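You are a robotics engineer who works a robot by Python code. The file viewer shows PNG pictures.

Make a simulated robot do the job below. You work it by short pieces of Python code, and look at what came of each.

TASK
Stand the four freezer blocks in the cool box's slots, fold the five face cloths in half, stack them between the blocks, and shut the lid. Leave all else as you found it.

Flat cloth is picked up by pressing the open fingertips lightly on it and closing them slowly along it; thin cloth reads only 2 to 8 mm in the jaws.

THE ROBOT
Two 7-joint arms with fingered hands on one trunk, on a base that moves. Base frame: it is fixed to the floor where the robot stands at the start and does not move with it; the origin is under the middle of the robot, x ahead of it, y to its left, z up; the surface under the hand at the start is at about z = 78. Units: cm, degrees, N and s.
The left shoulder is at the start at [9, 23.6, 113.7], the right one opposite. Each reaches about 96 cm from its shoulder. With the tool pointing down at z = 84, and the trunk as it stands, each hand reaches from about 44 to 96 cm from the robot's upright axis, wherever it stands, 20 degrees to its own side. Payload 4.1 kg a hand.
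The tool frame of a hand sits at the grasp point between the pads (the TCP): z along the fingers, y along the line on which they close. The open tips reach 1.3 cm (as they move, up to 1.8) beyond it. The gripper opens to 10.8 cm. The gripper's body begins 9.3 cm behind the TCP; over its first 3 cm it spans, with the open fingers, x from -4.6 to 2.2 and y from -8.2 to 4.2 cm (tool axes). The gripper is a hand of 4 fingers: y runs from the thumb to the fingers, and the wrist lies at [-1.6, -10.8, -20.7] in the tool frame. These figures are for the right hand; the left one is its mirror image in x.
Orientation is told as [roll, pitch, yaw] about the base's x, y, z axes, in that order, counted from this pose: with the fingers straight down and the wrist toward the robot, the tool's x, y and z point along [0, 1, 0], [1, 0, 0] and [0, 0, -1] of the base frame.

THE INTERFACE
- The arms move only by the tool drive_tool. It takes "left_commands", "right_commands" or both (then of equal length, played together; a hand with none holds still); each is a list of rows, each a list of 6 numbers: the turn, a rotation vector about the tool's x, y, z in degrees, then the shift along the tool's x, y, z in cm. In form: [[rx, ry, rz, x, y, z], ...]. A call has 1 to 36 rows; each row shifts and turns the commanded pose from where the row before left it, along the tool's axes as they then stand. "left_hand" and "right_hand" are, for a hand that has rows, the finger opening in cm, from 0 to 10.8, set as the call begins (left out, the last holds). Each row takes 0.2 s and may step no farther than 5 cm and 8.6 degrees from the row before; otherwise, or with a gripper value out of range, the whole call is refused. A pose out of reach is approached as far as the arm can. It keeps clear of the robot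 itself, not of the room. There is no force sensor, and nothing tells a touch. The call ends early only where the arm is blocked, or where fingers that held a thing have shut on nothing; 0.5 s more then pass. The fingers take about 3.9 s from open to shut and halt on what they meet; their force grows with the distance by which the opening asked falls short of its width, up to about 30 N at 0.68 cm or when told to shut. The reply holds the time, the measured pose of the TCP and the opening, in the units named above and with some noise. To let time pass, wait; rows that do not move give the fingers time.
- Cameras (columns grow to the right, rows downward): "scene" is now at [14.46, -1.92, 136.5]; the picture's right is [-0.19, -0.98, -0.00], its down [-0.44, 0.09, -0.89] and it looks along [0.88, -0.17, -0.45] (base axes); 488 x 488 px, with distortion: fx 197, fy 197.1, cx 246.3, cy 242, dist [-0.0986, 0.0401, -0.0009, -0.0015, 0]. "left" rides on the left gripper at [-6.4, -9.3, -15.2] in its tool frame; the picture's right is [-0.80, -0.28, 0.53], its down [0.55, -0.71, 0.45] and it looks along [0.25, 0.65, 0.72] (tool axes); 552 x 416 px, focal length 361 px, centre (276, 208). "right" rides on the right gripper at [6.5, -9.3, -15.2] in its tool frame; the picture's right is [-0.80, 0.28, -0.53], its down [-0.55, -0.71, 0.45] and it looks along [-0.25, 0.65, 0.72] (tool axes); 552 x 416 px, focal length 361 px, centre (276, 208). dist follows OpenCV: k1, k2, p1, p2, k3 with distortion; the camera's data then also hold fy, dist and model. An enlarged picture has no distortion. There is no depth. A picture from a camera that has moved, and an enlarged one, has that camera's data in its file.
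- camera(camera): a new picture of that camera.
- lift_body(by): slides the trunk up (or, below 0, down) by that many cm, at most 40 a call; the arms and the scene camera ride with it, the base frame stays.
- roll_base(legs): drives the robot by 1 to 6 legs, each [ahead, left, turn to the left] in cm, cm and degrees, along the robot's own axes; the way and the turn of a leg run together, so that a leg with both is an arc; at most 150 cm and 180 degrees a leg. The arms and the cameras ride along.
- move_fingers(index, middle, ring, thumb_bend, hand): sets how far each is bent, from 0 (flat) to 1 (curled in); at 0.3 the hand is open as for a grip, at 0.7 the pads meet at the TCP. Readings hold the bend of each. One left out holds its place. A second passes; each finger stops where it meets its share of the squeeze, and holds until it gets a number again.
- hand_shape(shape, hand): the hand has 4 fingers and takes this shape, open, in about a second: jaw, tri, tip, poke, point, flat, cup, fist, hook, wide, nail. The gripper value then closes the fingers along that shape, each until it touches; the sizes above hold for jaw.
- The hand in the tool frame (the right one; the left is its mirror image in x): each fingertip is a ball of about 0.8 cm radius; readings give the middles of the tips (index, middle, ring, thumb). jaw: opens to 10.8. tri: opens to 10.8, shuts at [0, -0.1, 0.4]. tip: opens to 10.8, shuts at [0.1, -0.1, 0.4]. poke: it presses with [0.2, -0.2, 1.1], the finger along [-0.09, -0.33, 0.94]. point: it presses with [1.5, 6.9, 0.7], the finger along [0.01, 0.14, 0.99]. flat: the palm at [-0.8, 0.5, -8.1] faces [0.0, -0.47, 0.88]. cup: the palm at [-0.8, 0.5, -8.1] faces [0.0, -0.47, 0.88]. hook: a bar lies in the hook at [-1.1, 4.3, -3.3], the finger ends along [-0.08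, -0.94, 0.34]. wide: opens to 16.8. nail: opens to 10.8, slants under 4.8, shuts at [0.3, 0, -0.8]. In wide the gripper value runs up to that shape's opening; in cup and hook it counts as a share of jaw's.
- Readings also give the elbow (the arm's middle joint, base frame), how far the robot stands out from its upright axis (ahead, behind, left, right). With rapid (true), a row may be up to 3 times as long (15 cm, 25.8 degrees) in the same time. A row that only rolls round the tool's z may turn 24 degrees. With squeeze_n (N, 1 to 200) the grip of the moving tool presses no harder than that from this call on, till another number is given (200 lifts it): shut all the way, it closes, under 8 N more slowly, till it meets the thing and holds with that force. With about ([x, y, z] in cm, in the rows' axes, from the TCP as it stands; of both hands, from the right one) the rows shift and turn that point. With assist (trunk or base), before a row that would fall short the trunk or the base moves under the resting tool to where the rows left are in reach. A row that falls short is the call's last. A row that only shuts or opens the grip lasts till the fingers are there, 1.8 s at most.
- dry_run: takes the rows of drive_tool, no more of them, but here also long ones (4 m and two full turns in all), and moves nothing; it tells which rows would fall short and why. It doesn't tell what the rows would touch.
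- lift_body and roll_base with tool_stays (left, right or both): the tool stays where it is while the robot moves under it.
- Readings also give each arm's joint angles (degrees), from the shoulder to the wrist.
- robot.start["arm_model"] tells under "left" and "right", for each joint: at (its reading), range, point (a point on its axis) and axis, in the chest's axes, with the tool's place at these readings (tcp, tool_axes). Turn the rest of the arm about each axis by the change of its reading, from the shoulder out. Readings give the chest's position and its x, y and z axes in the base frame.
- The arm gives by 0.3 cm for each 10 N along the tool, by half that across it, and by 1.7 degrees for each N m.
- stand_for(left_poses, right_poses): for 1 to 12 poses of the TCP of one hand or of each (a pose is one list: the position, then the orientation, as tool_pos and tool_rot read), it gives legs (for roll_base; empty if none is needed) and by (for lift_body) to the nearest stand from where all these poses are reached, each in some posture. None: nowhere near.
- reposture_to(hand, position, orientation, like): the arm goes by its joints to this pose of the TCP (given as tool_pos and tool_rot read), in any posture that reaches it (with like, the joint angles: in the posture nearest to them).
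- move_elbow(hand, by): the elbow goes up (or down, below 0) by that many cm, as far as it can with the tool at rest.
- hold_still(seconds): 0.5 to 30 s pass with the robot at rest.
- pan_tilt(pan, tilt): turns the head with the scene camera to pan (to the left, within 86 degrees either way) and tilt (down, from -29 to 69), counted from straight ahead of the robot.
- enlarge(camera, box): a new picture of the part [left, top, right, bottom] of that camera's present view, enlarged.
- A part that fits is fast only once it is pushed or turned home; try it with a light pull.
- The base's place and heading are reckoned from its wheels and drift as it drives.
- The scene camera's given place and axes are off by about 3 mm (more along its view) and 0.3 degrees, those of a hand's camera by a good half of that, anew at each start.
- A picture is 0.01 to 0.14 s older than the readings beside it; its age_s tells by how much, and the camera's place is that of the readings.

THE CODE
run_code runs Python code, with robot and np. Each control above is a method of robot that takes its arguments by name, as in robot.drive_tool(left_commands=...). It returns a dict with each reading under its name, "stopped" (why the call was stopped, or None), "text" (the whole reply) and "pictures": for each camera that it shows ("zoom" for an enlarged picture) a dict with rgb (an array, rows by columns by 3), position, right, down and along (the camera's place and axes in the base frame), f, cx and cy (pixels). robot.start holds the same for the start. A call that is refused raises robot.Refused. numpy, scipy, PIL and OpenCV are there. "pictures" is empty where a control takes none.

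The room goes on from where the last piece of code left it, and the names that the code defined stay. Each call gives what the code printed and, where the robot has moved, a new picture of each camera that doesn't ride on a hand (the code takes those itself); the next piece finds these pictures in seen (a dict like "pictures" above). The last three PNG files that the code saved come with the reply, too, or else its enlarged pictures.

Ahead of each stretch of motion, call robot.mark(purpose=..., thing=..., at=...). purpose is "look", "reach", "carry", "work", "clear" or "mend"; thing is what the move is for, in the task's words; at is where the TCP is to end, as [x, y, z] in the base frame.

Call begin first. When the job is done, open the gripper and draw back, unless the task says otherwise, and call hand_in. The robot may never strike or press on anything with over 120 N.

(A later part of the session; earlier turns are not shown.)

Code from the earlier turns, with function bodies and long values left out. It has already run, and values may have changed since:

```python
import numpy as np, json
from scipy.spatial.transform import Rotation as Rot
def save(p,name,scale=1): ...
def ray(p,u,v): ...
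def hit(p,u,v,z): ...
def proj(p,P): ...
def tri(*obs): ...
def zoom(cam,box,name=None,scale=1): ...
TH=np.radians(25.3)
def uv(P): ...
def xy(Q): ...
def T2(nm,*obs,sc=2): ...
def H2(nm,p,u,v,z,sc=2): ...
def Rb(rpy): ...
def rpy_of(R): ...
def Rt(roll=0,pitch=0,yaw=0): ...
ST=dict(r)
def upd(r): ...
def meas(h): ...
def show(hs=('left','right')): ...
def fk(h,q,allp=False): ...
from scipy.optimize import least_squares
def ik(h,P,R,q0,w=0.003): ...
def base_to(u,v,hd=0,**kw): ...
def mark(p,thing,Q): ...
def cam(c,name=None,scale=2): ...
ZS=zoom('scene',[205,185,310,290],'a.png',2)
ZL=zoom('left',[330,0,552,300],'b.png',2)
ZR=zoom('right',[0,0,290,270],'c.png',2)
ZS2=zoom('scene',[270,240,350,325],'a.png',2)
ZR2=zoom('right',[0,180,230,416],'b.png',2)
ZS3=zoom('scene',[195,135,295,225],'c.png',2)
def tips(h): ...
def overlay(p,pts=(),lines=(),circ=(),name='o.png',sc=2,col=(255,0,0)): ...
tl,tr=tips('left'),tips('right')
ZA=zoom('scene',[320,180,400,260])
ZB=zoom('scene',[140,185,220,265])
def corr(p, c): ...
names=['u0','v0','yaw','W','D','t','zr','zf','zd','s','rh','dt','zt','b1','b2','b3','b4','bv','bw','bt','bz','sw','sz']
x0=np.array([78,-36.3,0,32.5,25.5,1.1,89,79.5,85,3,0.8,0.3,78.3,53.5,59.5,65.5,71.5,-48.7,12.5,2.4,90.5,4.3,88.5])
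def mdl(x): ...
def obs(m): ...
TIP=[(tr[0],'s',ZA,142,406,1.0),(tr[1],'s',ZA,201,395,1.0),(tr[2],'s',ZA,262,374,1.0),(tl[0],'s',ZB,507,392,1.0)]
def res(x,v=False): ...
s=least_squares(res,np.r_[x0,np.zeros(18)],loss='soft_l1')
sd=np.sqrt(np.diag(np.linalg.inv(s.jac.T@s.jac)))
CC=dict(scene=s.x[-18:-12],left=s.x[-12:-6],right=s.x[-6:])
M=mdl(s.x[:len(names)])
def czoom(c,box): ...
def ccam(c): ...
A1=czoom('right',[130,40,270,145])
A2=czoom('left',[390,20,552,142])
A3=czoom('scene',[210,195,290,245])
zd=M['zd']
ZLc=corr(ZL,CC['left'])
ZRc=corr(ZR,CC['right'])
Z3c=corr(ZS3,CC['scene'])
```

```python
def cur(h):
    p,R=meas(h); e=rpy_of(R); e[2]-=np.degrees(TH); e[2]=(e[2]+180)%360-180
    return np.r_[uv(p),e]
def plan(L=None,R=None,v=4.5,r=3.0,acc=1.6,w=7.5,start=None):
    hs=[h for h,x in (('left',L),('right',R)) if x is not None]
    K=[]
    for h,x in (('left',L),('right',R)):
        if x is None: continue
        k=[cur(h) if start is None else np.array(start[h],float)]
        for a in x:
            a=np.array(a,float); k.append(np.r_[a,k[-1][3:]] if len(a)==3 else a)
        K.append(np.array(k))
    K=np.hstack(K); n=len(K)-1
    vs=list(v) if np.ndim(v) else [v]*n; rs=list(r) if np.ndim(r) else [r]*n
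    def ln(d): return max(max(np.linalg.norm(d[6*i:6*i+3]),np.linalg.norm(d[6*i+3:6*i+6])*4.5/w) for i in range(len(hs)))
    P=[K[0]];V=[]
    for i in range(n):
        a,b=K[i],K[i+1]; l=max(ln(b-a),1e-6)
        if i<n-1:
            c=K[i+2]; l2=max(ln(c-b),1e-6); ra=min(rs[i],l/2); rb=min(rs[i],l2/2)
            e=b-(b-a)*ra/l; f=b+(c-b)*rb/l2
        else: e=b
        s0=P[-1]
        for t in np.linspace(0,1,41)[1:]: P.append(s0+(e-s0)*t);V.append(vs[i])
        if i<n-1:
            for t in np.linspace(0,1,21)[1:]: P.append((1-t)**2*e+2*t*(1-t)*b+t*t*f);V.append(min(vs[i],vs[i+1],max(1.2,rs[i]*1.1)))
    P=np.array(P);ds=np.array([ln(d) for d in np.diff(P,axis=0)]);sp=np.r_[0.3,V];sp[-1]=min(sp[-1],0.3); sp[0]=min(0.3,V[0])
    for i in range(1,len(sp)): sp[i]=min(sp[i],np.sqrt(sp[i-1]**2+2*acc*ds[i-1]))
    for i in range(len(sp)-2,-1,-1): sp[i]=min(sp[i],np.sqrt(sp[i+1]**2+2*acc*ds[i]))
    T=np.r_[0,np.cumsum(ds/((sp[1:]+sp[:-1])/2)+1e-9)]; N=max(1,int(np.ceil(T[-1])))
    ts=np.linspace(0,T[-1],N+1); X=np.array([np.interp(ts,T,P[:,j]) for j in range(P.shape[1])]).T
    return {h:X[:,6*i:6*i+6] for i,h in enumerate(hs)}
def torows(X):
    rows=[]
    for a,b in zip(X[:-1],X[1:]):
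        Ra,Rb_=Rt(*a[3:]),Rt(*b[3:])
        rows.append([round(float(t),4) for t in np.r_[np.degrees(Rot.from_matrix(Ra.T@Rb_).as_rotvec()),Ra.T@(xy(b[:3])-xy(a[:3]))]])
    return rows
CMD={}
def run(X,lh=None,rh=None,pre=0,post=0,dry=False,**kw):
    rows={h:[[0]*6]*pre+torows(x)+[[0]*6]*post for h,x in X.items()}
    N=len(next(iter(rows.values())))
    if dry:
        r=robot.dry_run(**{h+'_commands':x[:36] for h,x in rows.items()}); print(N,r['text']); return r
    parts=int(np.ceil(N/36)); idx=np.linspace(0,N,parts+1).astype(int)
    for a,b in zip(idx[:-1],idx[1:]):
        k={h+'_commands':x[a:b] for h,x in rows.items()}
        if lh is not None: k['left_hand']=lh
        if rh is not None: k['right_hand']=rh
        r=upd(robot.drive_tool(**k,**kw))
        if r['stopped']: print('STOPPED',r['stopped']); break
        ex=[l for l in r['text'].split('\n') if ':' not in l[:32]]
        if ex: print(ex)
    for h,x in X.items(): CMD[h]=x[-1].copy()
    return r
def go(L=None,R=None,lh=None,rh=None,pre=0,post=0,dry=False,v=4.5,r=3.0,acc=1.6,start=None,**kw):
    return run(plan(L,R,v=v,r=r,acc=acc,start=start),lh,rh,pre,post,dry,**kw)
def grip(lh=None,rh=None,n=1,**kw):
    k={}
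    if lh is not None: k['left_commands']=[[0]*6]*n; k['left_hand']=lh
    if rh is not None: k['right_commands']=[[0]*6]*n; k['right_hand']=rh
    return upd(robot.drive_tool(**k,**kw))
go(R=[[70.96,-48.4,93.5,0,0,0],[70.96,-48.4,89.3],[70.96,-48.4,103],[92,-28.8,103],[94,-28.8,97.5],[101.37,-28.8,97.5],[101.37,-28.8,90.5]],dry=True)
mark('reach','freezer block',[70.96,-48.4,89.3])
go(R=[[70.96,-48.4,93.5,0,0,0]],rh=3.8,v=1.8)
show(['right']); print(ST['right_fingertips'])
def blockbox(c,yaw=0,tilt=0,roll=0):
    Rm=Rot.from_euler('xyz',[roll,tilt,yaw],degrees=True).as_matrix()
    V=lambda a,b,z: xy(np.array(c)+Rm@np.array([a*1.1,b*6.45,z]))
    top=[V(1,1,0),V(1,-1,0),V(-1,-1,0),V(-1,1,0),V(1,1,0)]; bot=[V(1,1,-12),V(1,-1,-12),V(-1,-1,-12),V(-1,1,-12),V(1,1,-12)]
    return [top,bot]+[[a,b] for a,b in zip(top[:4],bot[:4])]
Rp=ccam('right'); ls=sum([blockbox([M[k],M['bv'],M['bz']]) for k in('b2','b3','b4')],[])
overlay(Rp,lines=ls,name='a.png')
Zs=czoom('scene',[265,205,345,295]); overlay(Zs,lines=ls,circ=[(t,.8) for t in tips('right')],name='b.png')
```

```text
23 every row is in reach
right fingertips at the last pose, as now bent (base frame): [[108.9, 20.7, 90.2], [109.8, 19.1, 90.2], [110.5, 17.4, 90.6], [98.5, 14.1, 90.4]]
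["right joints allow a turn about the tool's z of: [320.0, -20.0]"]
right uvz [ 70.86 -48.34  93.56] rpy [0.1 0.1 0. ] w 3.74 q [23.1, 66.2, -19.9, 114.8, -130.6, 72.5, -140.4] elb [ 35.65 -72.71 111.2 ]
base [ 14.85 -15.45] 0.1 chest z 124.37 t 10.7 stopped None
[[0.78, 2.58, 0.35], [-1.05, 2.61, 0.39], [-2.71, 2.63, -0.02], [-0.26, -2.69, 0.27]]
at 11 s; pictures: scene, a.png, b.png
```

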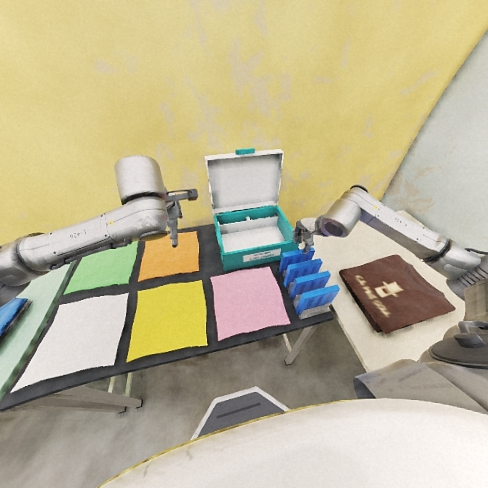

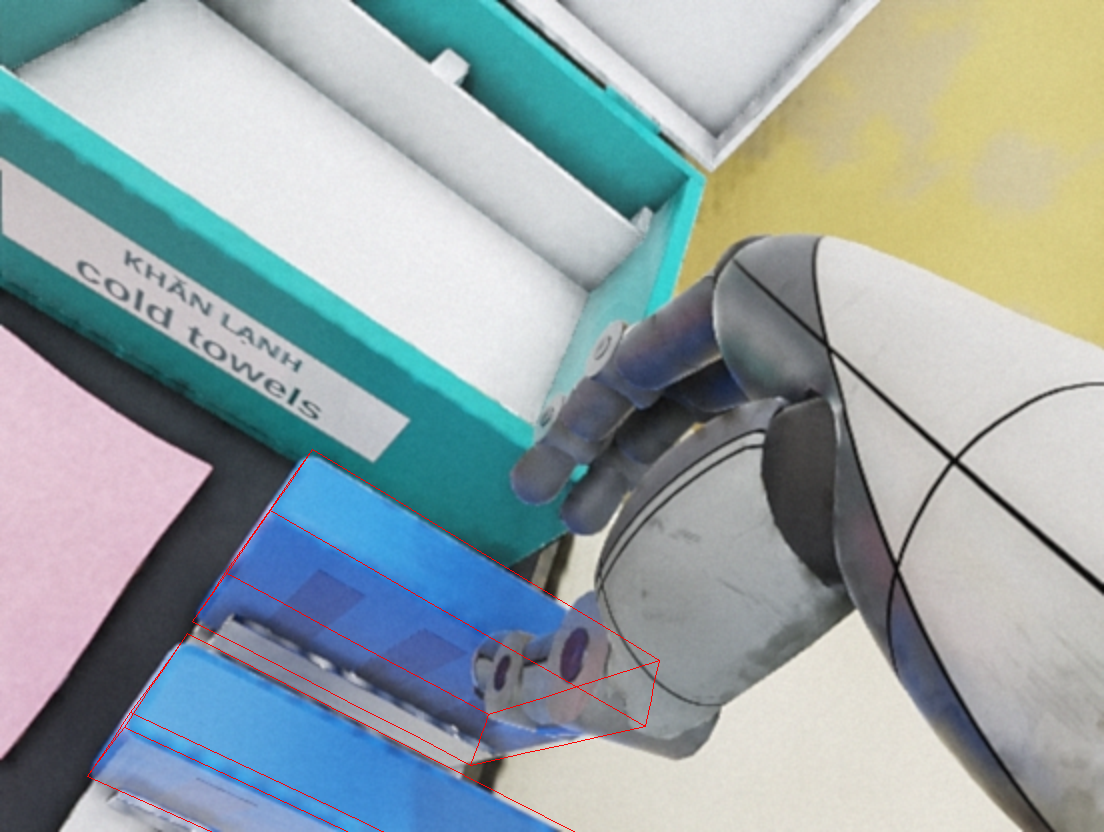

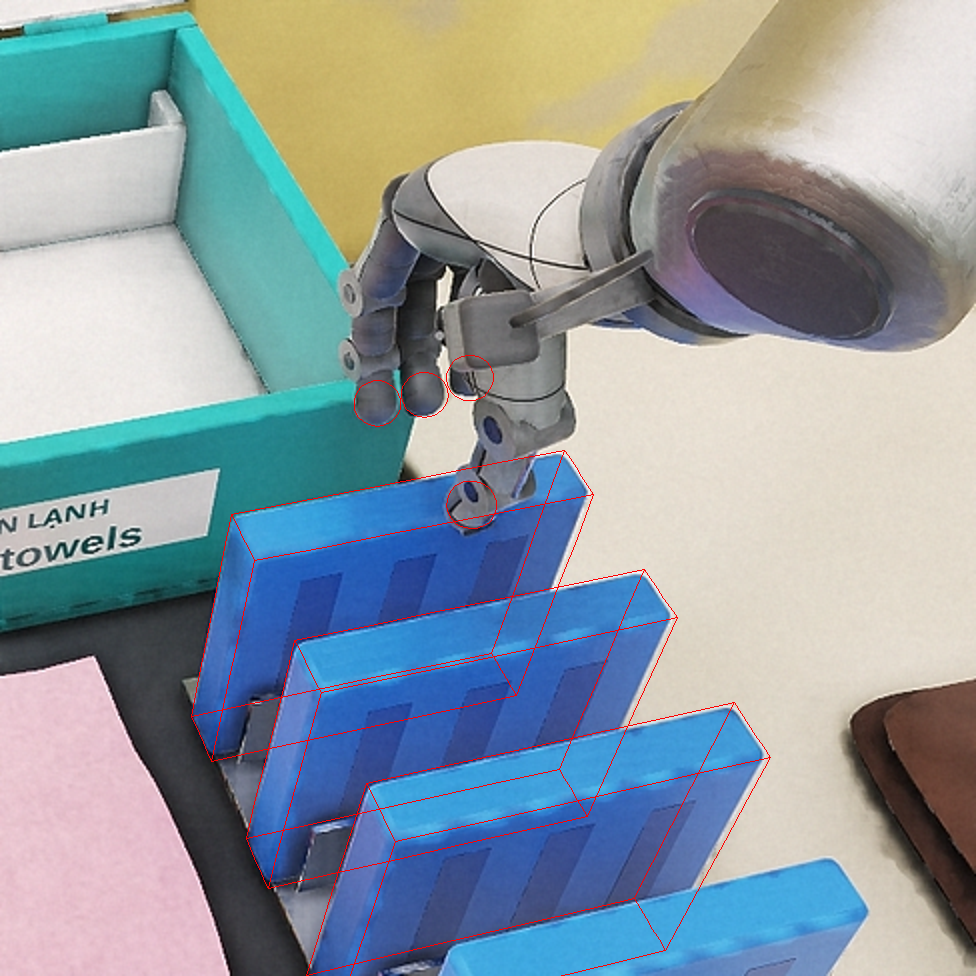

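```python
def totool(h,Q):
    p,R=meas(h); return R.T@(xy(Q)-p)
for nm,a,b in (('thumb dip',(502,671),(472,494)),('thumb pip',(574,654),(492,429)),('idx dip',(548,414),(348,359)),('idx pip',(603,347),(349,293))):
    Q=T2(nm,(Rp,)+a,(Zs,)+b); print('  tool',totool('right',Q))
```

```text
thumb dip [ 67.16 -47.68  95.17] [0.01, 0.01]
  tool [ 0.66 -3.7  -1.6 ]
thumb pip [ 66.29 -47.    99.29] [0.02, 0.02]
  tool [ 1.35 -4.58 -5.72]
idx dip [ 74.51 -46.67  94.54] [0.03, 0.03]
  tool [ 1.67  3.65 -0.99]
idx pip [ 75.19 -46.52  97.13] [0.02, 0.02]
  tool [ 1.83  4.32 -3.57]
at 11 s; pictures: none, as the robot has not moved
```

```python
go(R=[[70.98,-48.4,89.25,0,0,0]],v=1.5)
show(['right'])
grip(rh=0)
show(['right']); print(ST['right_fingertips'])
G0=cur('right'); Rg=ccam('right')
mark('carry','freezer block',[101.37,-28.83,90.5])
go(R=[[70.98,-48.4,95,0,0,0],[70.98,-48.4,103],[90,-31,103],[94,-28.83,98.5]],v=[2,4,4,3],r=[1,3,3,1])
show(['right']); print(ST['right_fingertips'])
def held(h,off):
    p,R=meas(h); e=cur(h); return e
c=cur('right'); off=np.array([M['b4'],M['bv'],M['bz']])-G0[:3]; print('off',off)
ls=blockbox(c[:3]+off)
Rp=ccam('right'); overlay(Rp,lines=ls,name='a.png')
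Zs=czoom('scene',[205,165,285,245]); overlay(Zs,lines=ls,name='b.png')
Lp=ccam('left'); overlay(Lp,lines=ls,name='c.png')
```

```text
["right joints allow a turn about the tool's z of: [320.0, -20.0]"]
right uvz [ 70.98 -48.39  89.27] rpy [0.1 0.2 0. ] w 3.74 q [20.3, 63.4, -21.6, 112.5, -134.8, 68.8, -141.3] elb [ 34.87 -72.01 108.9 ]
base [ 14.85 -15.45] 0.1 chest z 124.33 t 11.9 stopped None
right uvz [ 70.95 -48.37  89.27] rpy [0.1 0.1 0.2] w 1.57 q [20.3, 63.5, -21.6, 112.5, -134.7, 68.7, -141.4] elb [ 34.83 -72.1  108.9 ]
base [ 14.85 -15.45] 0.1 chest z 124.33 t 13.6 stopped None
[[0.86, 1.55, 0.41], [-0.95, 1.66, 0.39], [-2.74, 1.45, -0.03], [0.03, -1.59, 0.29]]
["right joints allow a turn about the tool's z of: [90.0, -20.0]"]
right uvz [ 94.05 -28.83  98.49] rpy [-0.3  0.  -0.2] w 1.51 q [62.8, 34.4, -38.2, 70.2, -139.8, 75.6, -144.3] elb [ 57.96 -52.18 114.2 ]
base [ 14.85 -15.45] 0.1 chest z 124.4 t 17.5 stopped None
[[1.05, 1.52, 0.38], [-1.04, 1.46, 0.45], [-2.77, 1.53, 0.01], [-0.04, -1.62, 0.31]]
off [ 0.01 -0.03  1.06]
at 17 s; pictures: scene, a.png, b.png, c.png
```

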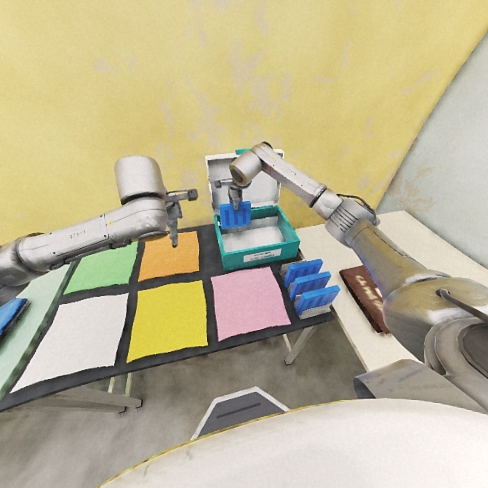

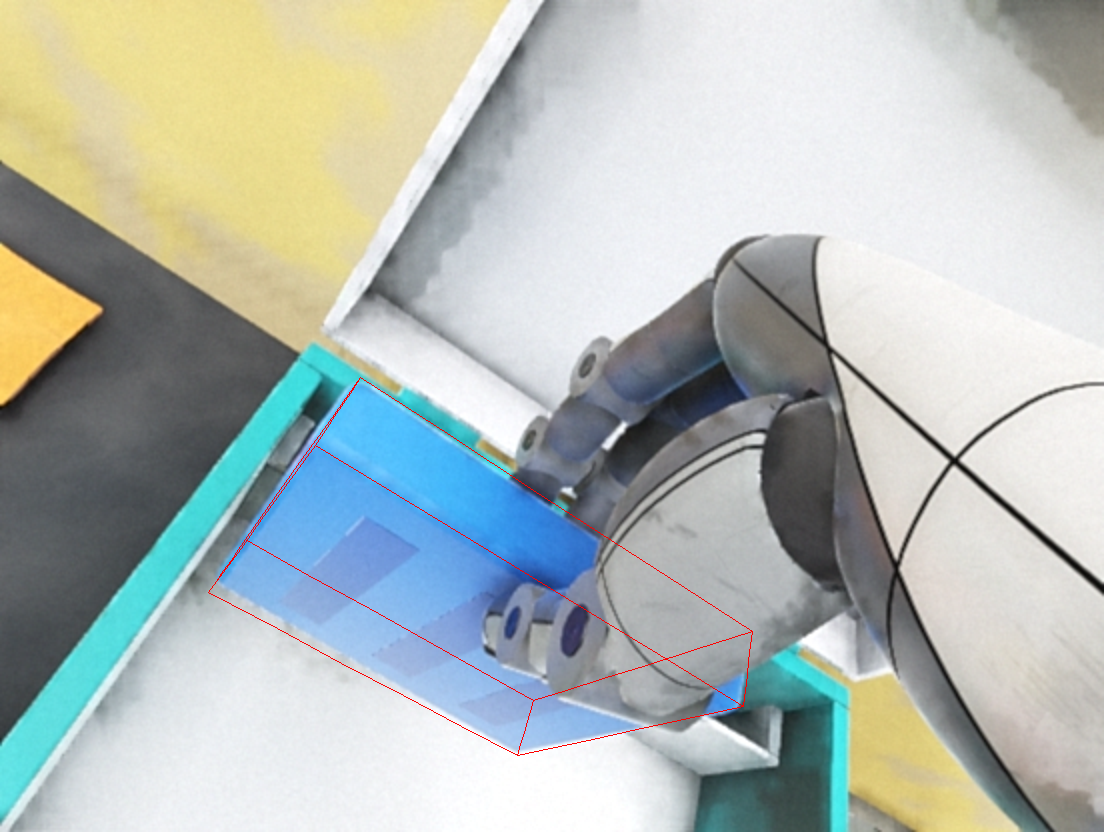

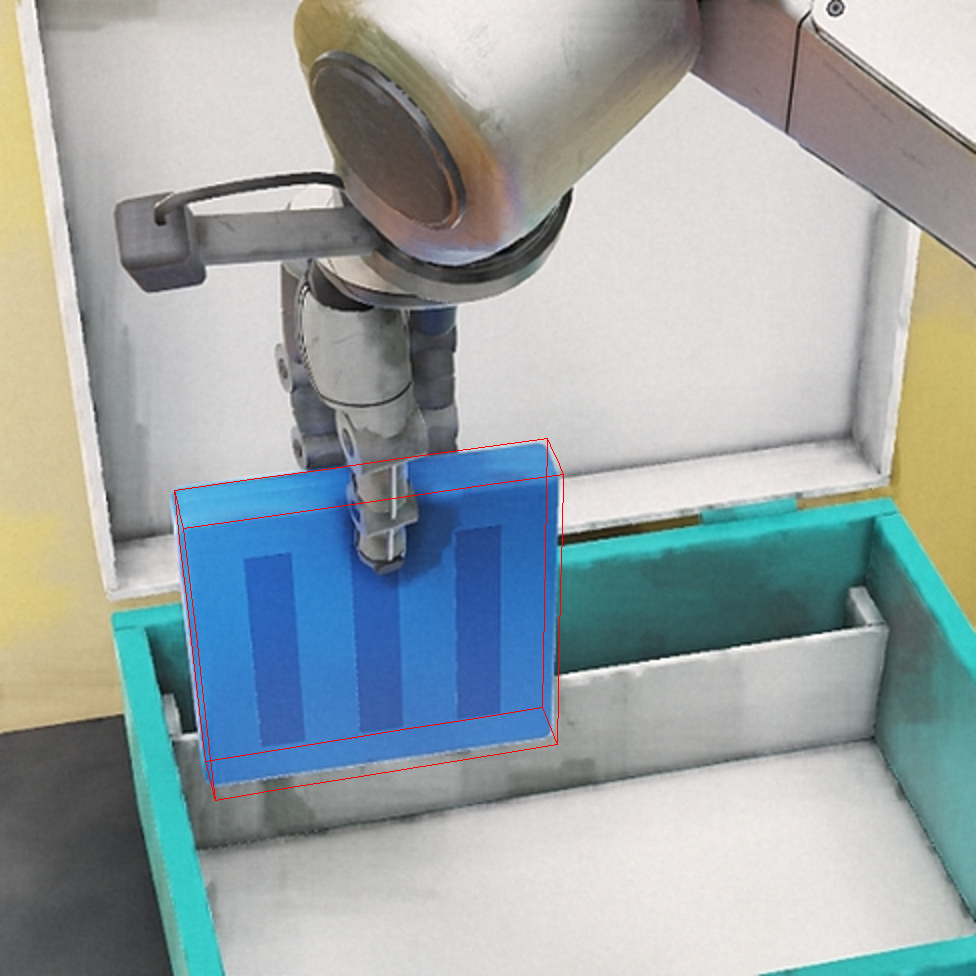

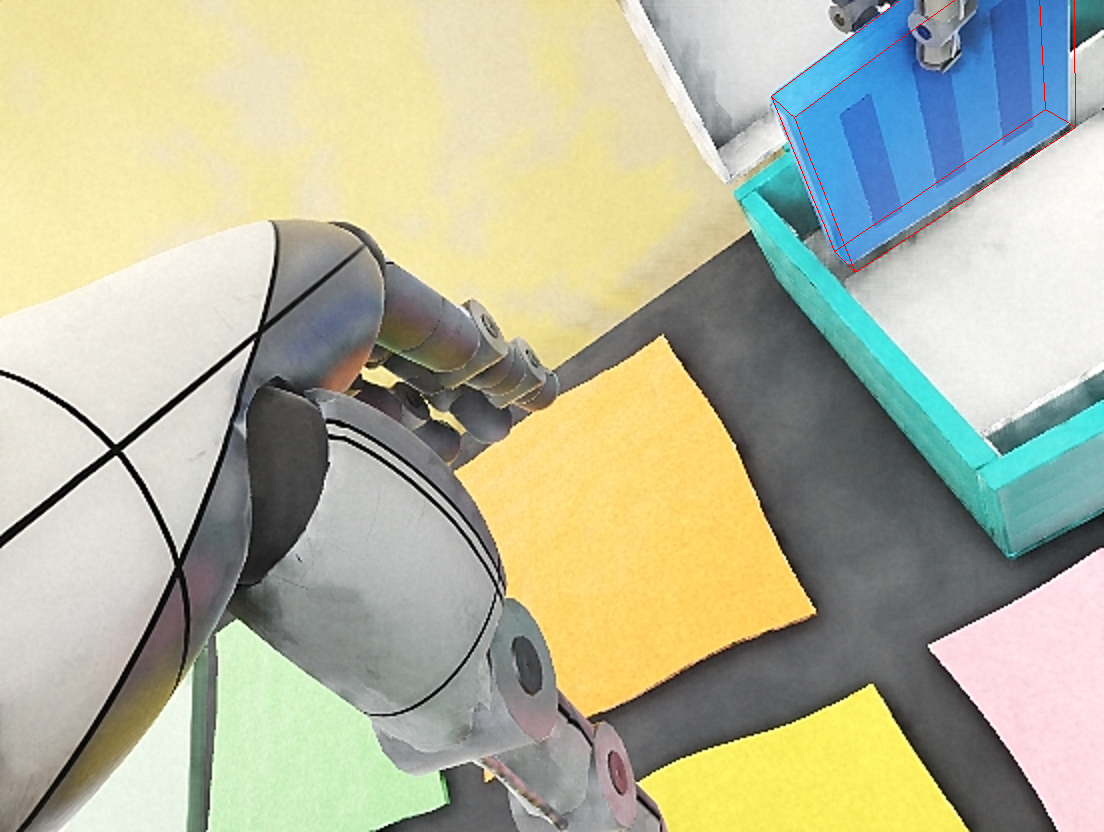

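```python
print(cur('right'))
T2('s1 TL',(Zs,245,559),(Rp,364,516),(Lp,840,113))
T2('s1 BL',(Zs,261,746),(Rp,283,609),(Lp,877,225))
T2('s1 TR',(Zs,291,553),(Rp,420,548),(Lp,869,92))
T2('s1 BR',(Zs,303,740),(Rp,315,626),(Lp,900,210))
T2('s2 BL',(Zs,360,732),(Rp,371,658),(Lp,938,188))
T2('s3 BL',(Zs,458,718),(Rp,460,708),(Lp,1004,144))
T2('bot FL',(Zs,214,786),(Rp,219,584),(Lp,849,266))
T2('bot FR',(Zs,551,736),(Rp,521,750),(Lp,1069,124))
T2('rim BL out',(Zs,112,614),(Rp,312,342),(Lp,733,192))
T2('rim BL in',(Zs,146,629),(Rp,320,374),(Lp,752,190))
T2('end rib B',(Zs,173,693),(Rp,315,422))
T2('lid BL',(Zs,108,597),(Rp,322,331),(Lp,727,184))
T2('lid inner BL',(Zs,113,543),(Rp,370,290),(Lp,716,150))
```

```text
[ 94.05 -28.83  98.49  -0.3    0.    -0.2 ]
s1 TL [ 92.83 -24.29  98.15] [0.06, 0.02, 0.07]
s1 BL [ 92.89 -24.39  89.92] [0.16, 0.19, 0.12]
s1 TR [ 92.93 -25.86  98.04] [0.06, 0.04, 0.09]
s1 BR [ 92.91 -25.75  89.86] [0.08, 0.05, 0.12]
s2 BL [ 92.86 -27.87  89.79] [0.02, 0.06, 0.07]
s3 BL [ 92.78 -31.49  89.82] [0.05, 0.06, 0.08]
bot FL [ 93.29 -22.44  87.93] [0.02, 0.09, 0.11]
bot FR [ 93.09 -35.12  87.92] [0.02, 0.09, 0.07]
rim BL out [103.32 -20.14  88.72] [0.03, 0.06, 0.07]
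rim BL in [102.3  -21.18  88.65] [0.15, 0.08, 0.21]
end rib B [102.31 -22.05  85.16] [0.03, 0.03]
lid BL [103.78 -20.14  89.18] [0.06, 0.14, 0.1]
lid inner BL [106.51 -20.81  89.81] [0.14, 0.05, 0.12]
at 17 s; pictures: none, as the robot has not moved
```

```python
def rzoom(c,box): return robot.enlarge(camera=c,box=[int(b) for b in box])['pictures']['zoom']
B1=rzoom('right',[90,140,250,260]); save(B1,'a.png',2)
B2=rzoom('right',[310,300,464,416]); save(B2,'b.png',2)
B3=rzoom('left',[350,60,510,180]); save(B3,'c.png',2)
```

```text
at 17 s; pictures: a.png, b.png, c.png
```

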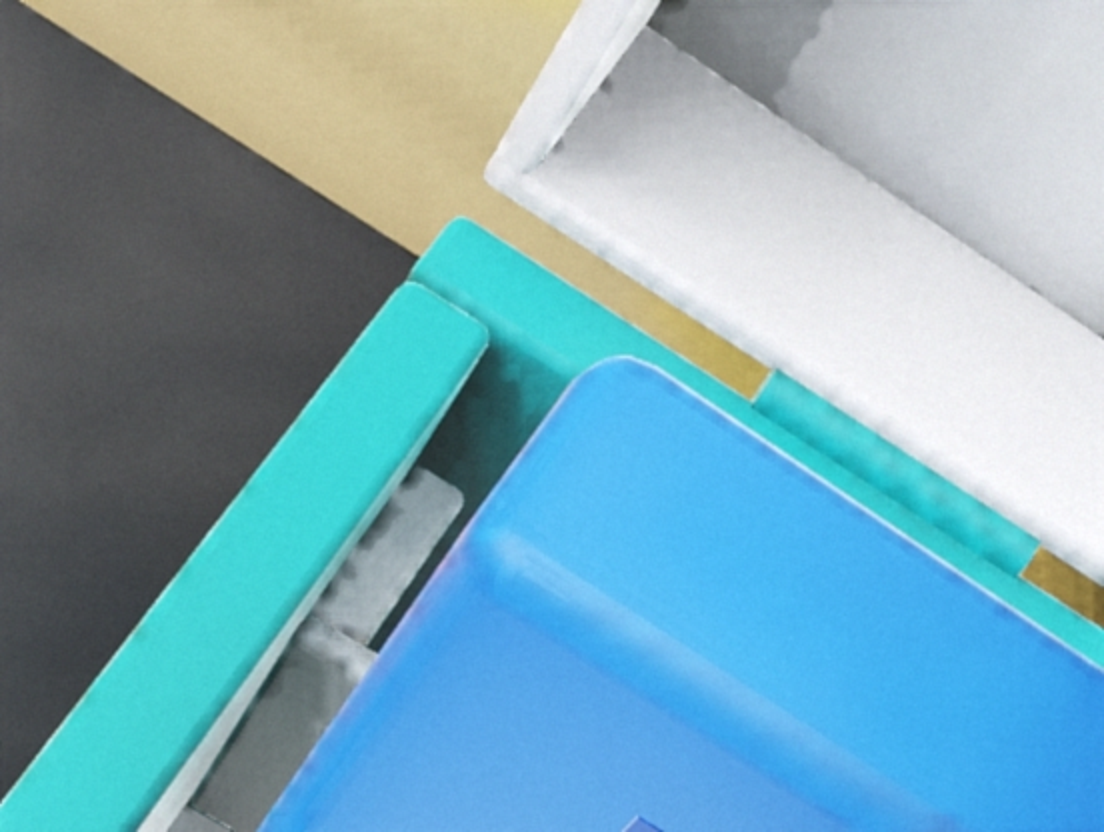

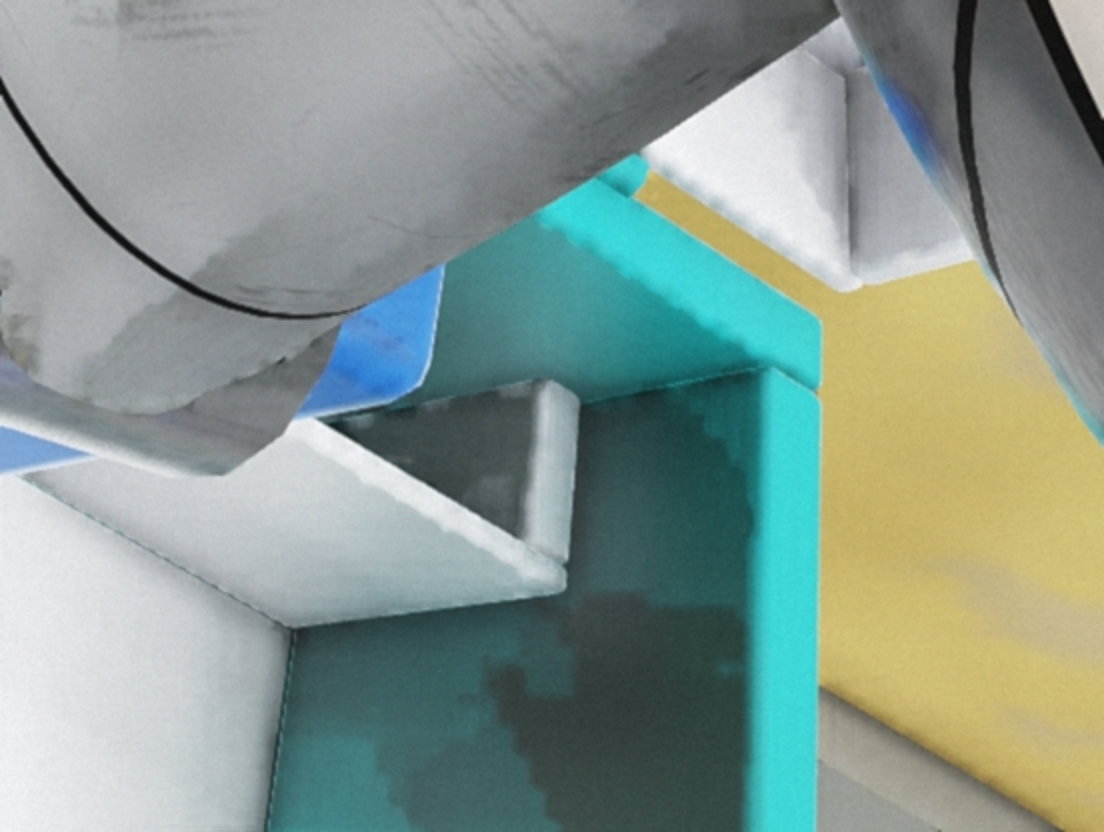

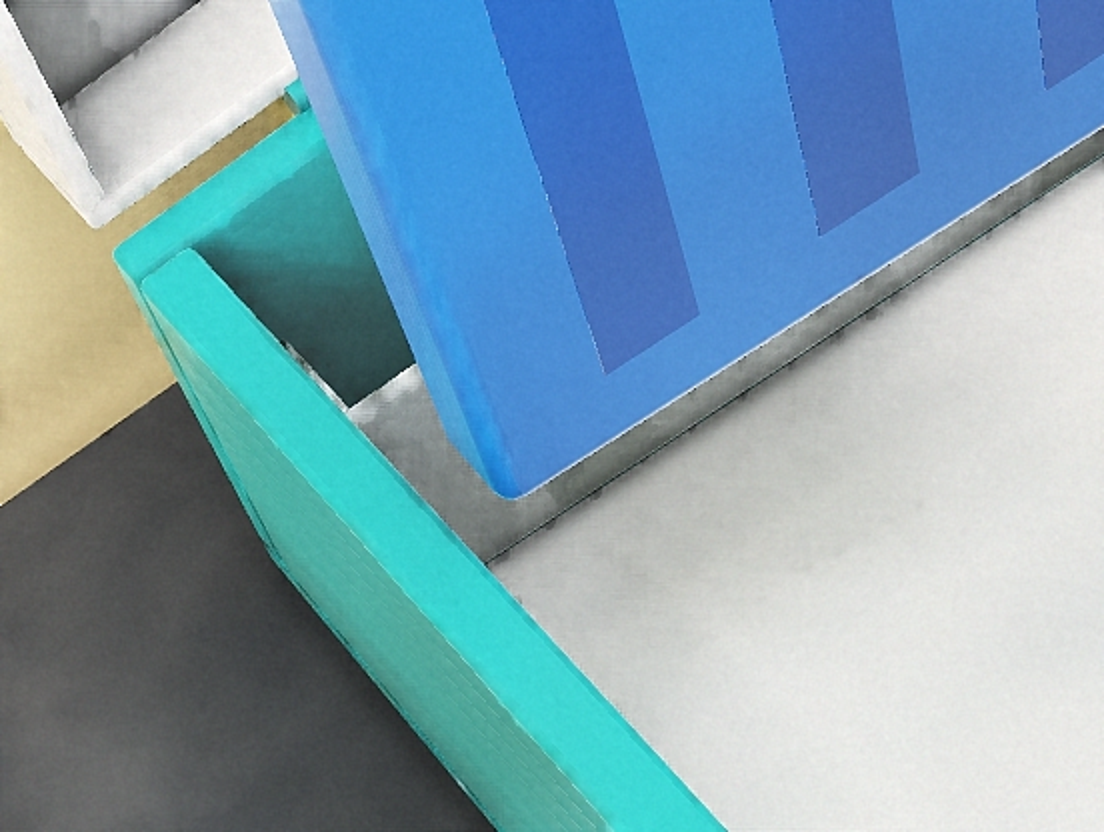

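```python
CC0={k:v.copy() for k,v in CC.items()}
raw=lambda p,c: corr(p,-CC0[c])
A1r,A2r,A3r=raw(A1,'right'),raw(A2,'left'),raw(A3,'scene'); Zsr,Rpr,Lpr=raw(Zs,'scene'),raw(Rp,'right'),raw(Lp,'left')
obs0=obs
names=names[:23]+['er','hu','hv','hz','hl','hy']; x1=np.r_[s.x[:23],14.25,92.88,-28.8,98.1,8.25,0,s.x[-18:]]
def obs(m):
    O=obs0(m); B=m['B'];W=m['W']/2;D=m['D'];t=m['t'];zr=m['zr'];zd=m['zd'];s=m['s'];rh=m['rh'];dt=m['dt'];er=m['er']
    def a(P,*o):
        for k in o: O.append((P,)+k)
    a(B(D,W,zr),('r',B1,460,213),('l',B3,112,250))
    a(B(D-t,W-t,zr),('r',B1,490,328),('l',B3,192,247))
    a(B(D-t,er,zd),('r',B1,467,494),('l',B3,287,341),('l',A2r,4,606),('s',A3r,108,510))
    a(B(D-t-s,er,zd),('r',B1,370,647),('l',B3,348,408),('l',A2r,67,677),('s',A3r,118,551))
    a(B(D,-W,zr),('r',B2,822,320),('r',A1r,1021,496))
    a(B(D-t,-W+t,zr),('r',B2,762,366),('r',A1r,958,495))
    a(B(D-t,-er,zd),('r',B2,535,380),('r',A1r,849,578),('s',A3r,783,405))
    a(B(D-t-s,-er,zd),('r',B2,527,543),('r',A1r,804,640),('s',A3r,800,442))
    a(B(D-t-s-dt,-W+t,m['zf']),('r',B2,292,629),('s',A3r,812,555))
    a(B(D-t,rh,zd),('r',A1r,234,121),('l',A2r,635,161));a(B(D-t,-rh,zd),('r',A1r,299,170),('l',A2r,712,107))
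    a(B(D-t-s,rh,zd),('r',A1r,168,177),('l',A2r,726,219));a(B(D-t-s,-rh,zd),('l',A2r,807,164))
    sw=m['sw']; Hh=lambda dv,z: xy([m['hu']-dv*np.radians(m['hy']),m['hv']+dv,z]); zb=m['hz']-m['hl']
    a(Hh(sw,m['hz']),('s',Zsr,245,559),('r',Rpr,364,516),('l',Lpr,840,113),('r',B1,641,817))
    a(Hh(sw,zb),('s',Zsr,261,746),('l',B3,606,374))
    a(Hh(-sw,m['hz']),('s',Zsr,501,525)); a(Hh(-sw,zb),('s',Zsr,499,713),('l',Lpr,1030,128))
    return O
def res(x,v=False):
    m=mdl(x[:len(names)]); C=dict(s=x[-18:-12],l=x[-12:-6],r=x[-6:]); out=[]
    for P,k,p,u,v_ in obs(m):
        dist=np.linalg.norm(P-p['position']); sig=np.hypot(0.8,0.06*p['f']/dist)
        e=(proj(corr(p,C[k]),P)-((np.array([u,v_])+.5)/2-.5))/sig; out+=list(e)
        if v and np.abs(e).max()>1.8: print(k,u,v_,e)
    for P,k,p,u,v_,w in TIP: out+=list((proj(corr(p,C[k]),P)-np.array([u,v_])/2)/4)
    out+=list(C['s']/np.array([.25,.25,.25,.25,.25,.4]))+list(C['l']/np.array([.15]*3+[.17]*3))+list(C['r']/np.array([.15]*3+[.17]*3))
    out.append((m['dt']-.5)/.1); out.append((m['hu']+1.1-(94.05-0.03))/.08)
    return np.array(out)
s=least_squares(res,x1,loss='soft_l1'); res(s.x,True)
sd=np.sqrt(np.diag(np.linalg.inv(s.jac.T@s.jac)))
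for n,a,b in zip(names,s.x,sd): print(n,round(a,2),round(b,2),end=' | ')
print(); CC=dict(scene=s.x[-18:-12],left=s.x[-12:-6],right=s.x[-6:]); print(CC, np.sqrt(np.mean(s.fun**2)))
M=mdl(s.x[:len(names)])
SL={}
for nm,a,sg in (('FL',M['D']-M['t']-M['s']/2,1),('FR',M['D']-M['t']-M['s']/2,-1),('NL',M['t']+M['s']/2,1),('NR',M['t']+M['s']/2,-1)):
    SL[nm]=uv(M['B'](a,sg*(M['rh']+M['er'])/2,M['zf'])); print(nm,SL[nm])
```

```text
r 677 446 [1.14 2.38]
s 462 165 [ 2.41 -0.19]
s 800 442 [ 2.31 -0.23]
u0 77.98 0.11 | v0 -36.33 0.11 | yaw 0.13 0.09 | W 32.28 0.06 | D 25.53 0.06 | t 1.14 0.03 | zr 88.47 0.14 | zf 79.06 0.17 | zd 84.97 0.14 | s 2.51 0.04 | rh 0.76 0.02 | dt 0.4 0.06 | zt 78.11 0.22 | b1 53.52 0.12 | b2 59.3 0.12 | b3 65.1 0.12 | b4 70.87 0.13 | bv -48.34 0.11 | bw 12.87 0.05 | bt 2.17 0.03 | bz 90.46 0.16 | sw 4.37 0.02 | sz 88.74 0.16 | er 14.18 0.03 | hu 92.91 0.07 | hv -28.69 0.11 | hz 97.91 0.15 | hl 8.28 0.09 | hy -1.04 0.67 | 
{'scene': array([-0.28,  0.14, -0.05, -0.29,  0.13,  0.24]), 'left': array([-0.02, -0.07, -0.1 ,  0.13, -0.11,  0.07]), 'right': array([ 0.01, -0.07, -0.02,  0.06,  0.01, -0.48])} 0.6553114182111276
FL [101.11 -28.81  79.06]
FR [101.14 -43.75  79.06]
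NL [ 80.36 -28.86  79.06]
NR [ 80.39 -43.79  79.06]
at 17 s; pictures: none, as the robot has not moved
```

```python
go(R=[[101.15,-28.9,97.2,0,0,0.4],[101.15,-28.9,94.6]],v=[2.5,0.7],r=0.6)
show(['right']); print(ST['right_fingertips'])
def blockbox(c,yaw=0,tilt=0,roll=0,H=11.7):
    Rm=Rot.from_euler('xyz',[roll,tilt,yaw],degrees=True).as_matrix()
    V=lambda a,b,z: xy(np.array(c)+Rm@np.array([a*1.085,b*6.43,z]))
    top=[V(1,1,0),V(1,-1,0),V(-1,-1,0),V(-1,1,0),V(1,1,0)]; bot=[V(1,1,-H),V(1,-1,-H),V(-1,-1,-H),V(-1,1,-H),V(1,1,-H)]
    return [top,bot]+[[a,b] for a,b in zip(top[:4],bot[:4])]
c=cur('right'); off=np.array([-0.04,0.1,1.1]); ls=blockbox(c[:3]+off)
Rp=ccam('right'); overlay(Rp,lines=ls,name='a.png')
Zs=czoom('scene',[205,170,285,250]); overlay(Zs,lines=ls,name='b.png')
Lp=czoom('left',[350,0,552,152]); overlay(Lp,lines=ls,name='c.png')
```

```text
["right joints allow a turn about the tool's z of: [50.0, -10.0]"]
right uvz [101.16 -28.99  94.65] rpy [ 0.1 -0.2  0.2] w 1.47 q [68.6, 26.9, -40.9, 43.7, -136.5, 60.7, -155.2] elb [ 60.16 -46.36 115.9 ]
base [ 14.85 -15.45] 0.1 chest z 124.41 t 20.3 stopped None
[[0.8, 1.54, 0.33], [-1.04, 1.46, 0.45], [-2.79, 1.45, 0.0], [-0.04, -1.62, 0.31]]
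at 20 s; pictures: scene, a.png, b.png, c.png
```

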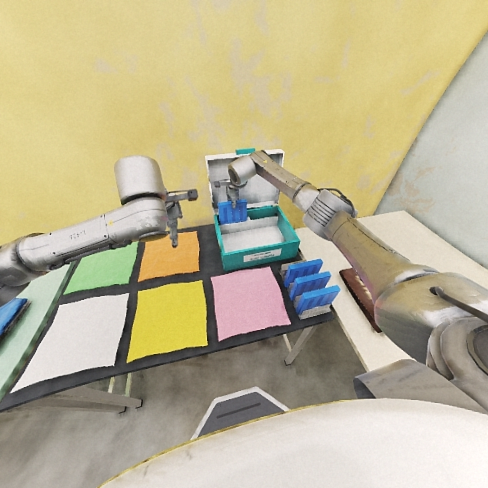

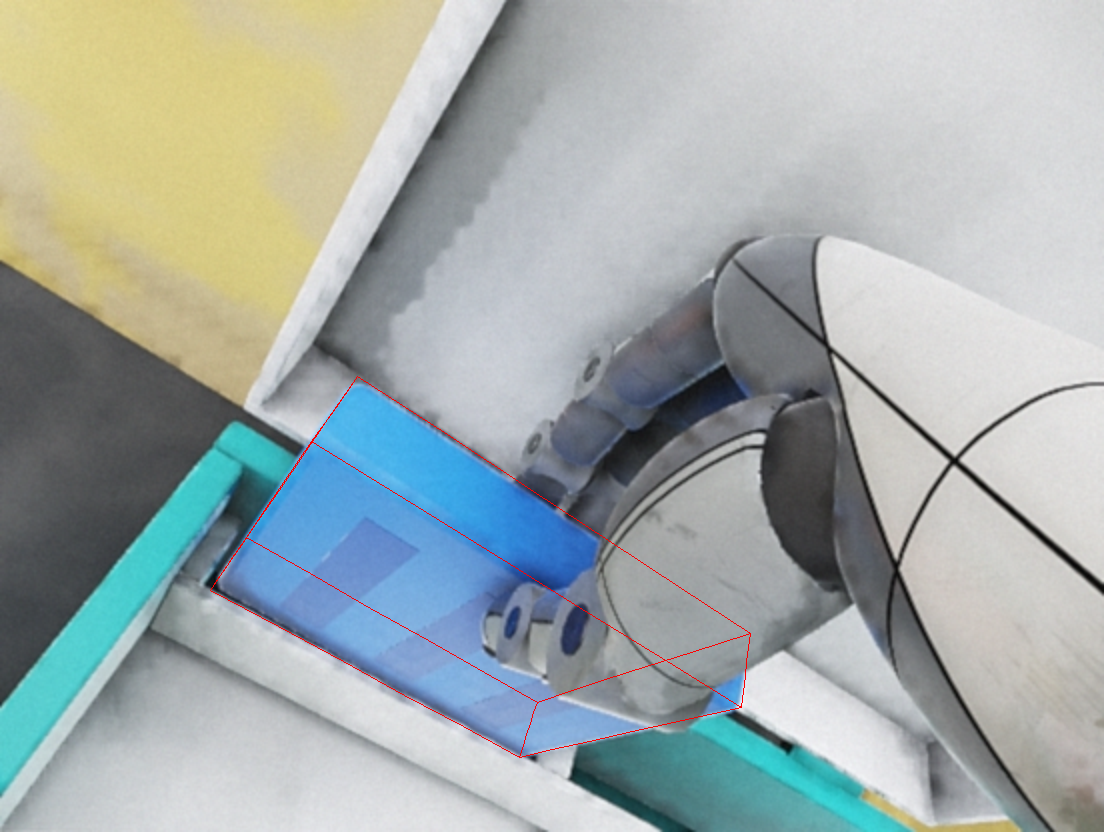

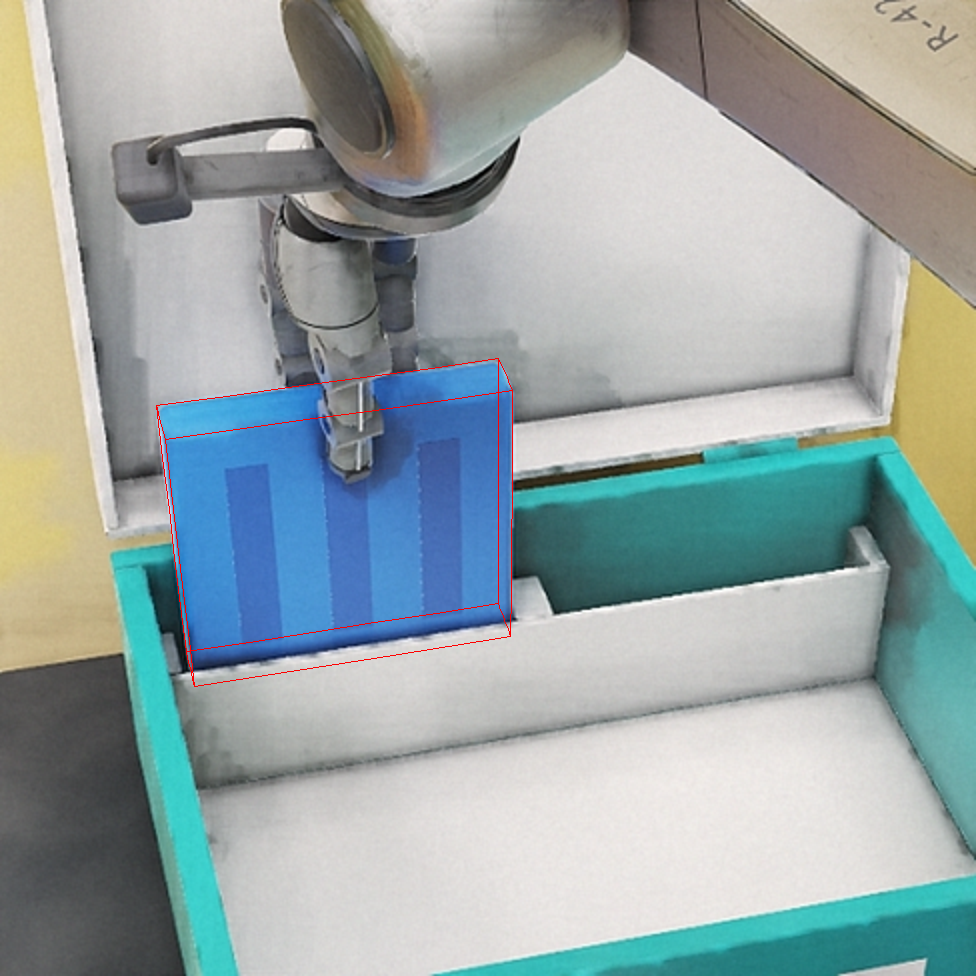

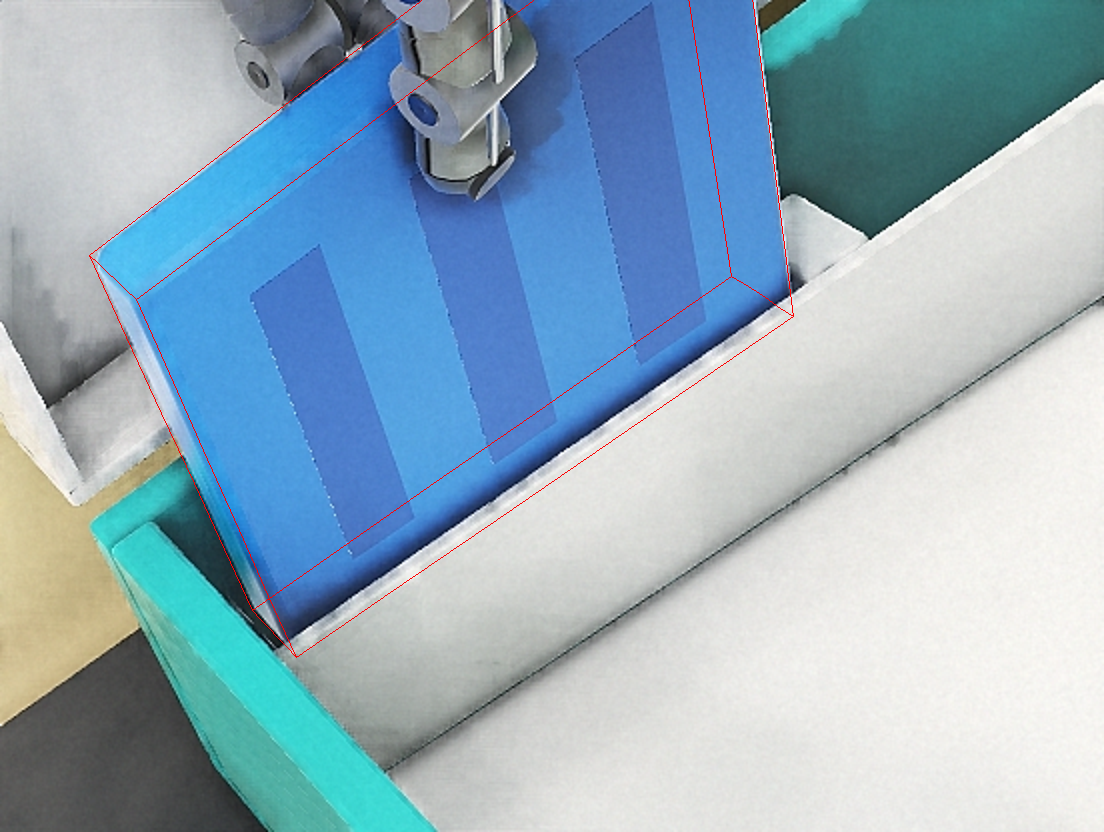

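```python
go(R=[[101.1,-28.92,90.7,0,0,0.3]],v=1.0)
show(['right'])
mark('clear','freezer block',[99,-29,95])
grip(rh=3.0)
show(['right'])
Zs=czoom('scene',[205,170,285,250]); save(Zs,'a.png',2)
go(R=[[101.0,-28.92,93.5,0,0,0]],v=2)
mark('reach','freezer block',[65.1,-48.34,89.3])
go(R=[[94,-32,96],[68,-48.34,96],[65.12,-48.34,93.2]],rh=3.8,r=[3,2,1])
show(['right'])
ls=sum([blockbox([M[k],M['bv'],M['bz']]) for k in('b2','b3')],[])+blockbox(SL['FL']+[0,0,11.7])
Rp=ccam('right'); overlay(Rp,lines=ls,name='b.png')
Zs=czoom('scene',[205,180,345,320]); overlay(Zs,lines=ls,name='c.png')
```

```text
["right joints allow a turn about the tool's z of: [40.0, -10.0]"]
right uvz [101.1  -28.99  90.64] rpy [ 0.1 -0.1  0.7] w 1.47 q [66.8, 25.1, -41.8, 40.3, -136.6, 56.2, -156.4] elb [ 59.83 -45.65 114.3 ]
base [ 14.85 -15.45] 0.1 chest z 124.4 t 21.8 stopped None
right uvz [101.09 -28.93  90.71] rpy [ 0.1 -0.1  0.7] w 3.07 q [66.9, 25.1, -41.8, 40.1, -136.6, 56.2, -156.4] elb [ 59.87 -45.56 114.4 ]
base [ 14.85 -15.45] 0.1 chest z 124.41 t 23.2 stopped None
["right joints allow a turn about the tool's z of: [50.0, -10.0]"]
["right joints allow a turn about the tool's z of: [320.0, -30.0]"]
right uvz [ 65.02 -48.49  93.18] rpy [-0.1  0.1 -0.3] w 3.72 q [24.4, 79.5, -31.0, 124.8, -130.4, 64.6, -125.9] elb [ 33.16 -75.63 118.7 ]
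base [ 14.85 -15.45] 0.1 chest z 124.37 t 27.6 stopped None
at 28 s; pictures: scene, a.png, b.png, c.png
```

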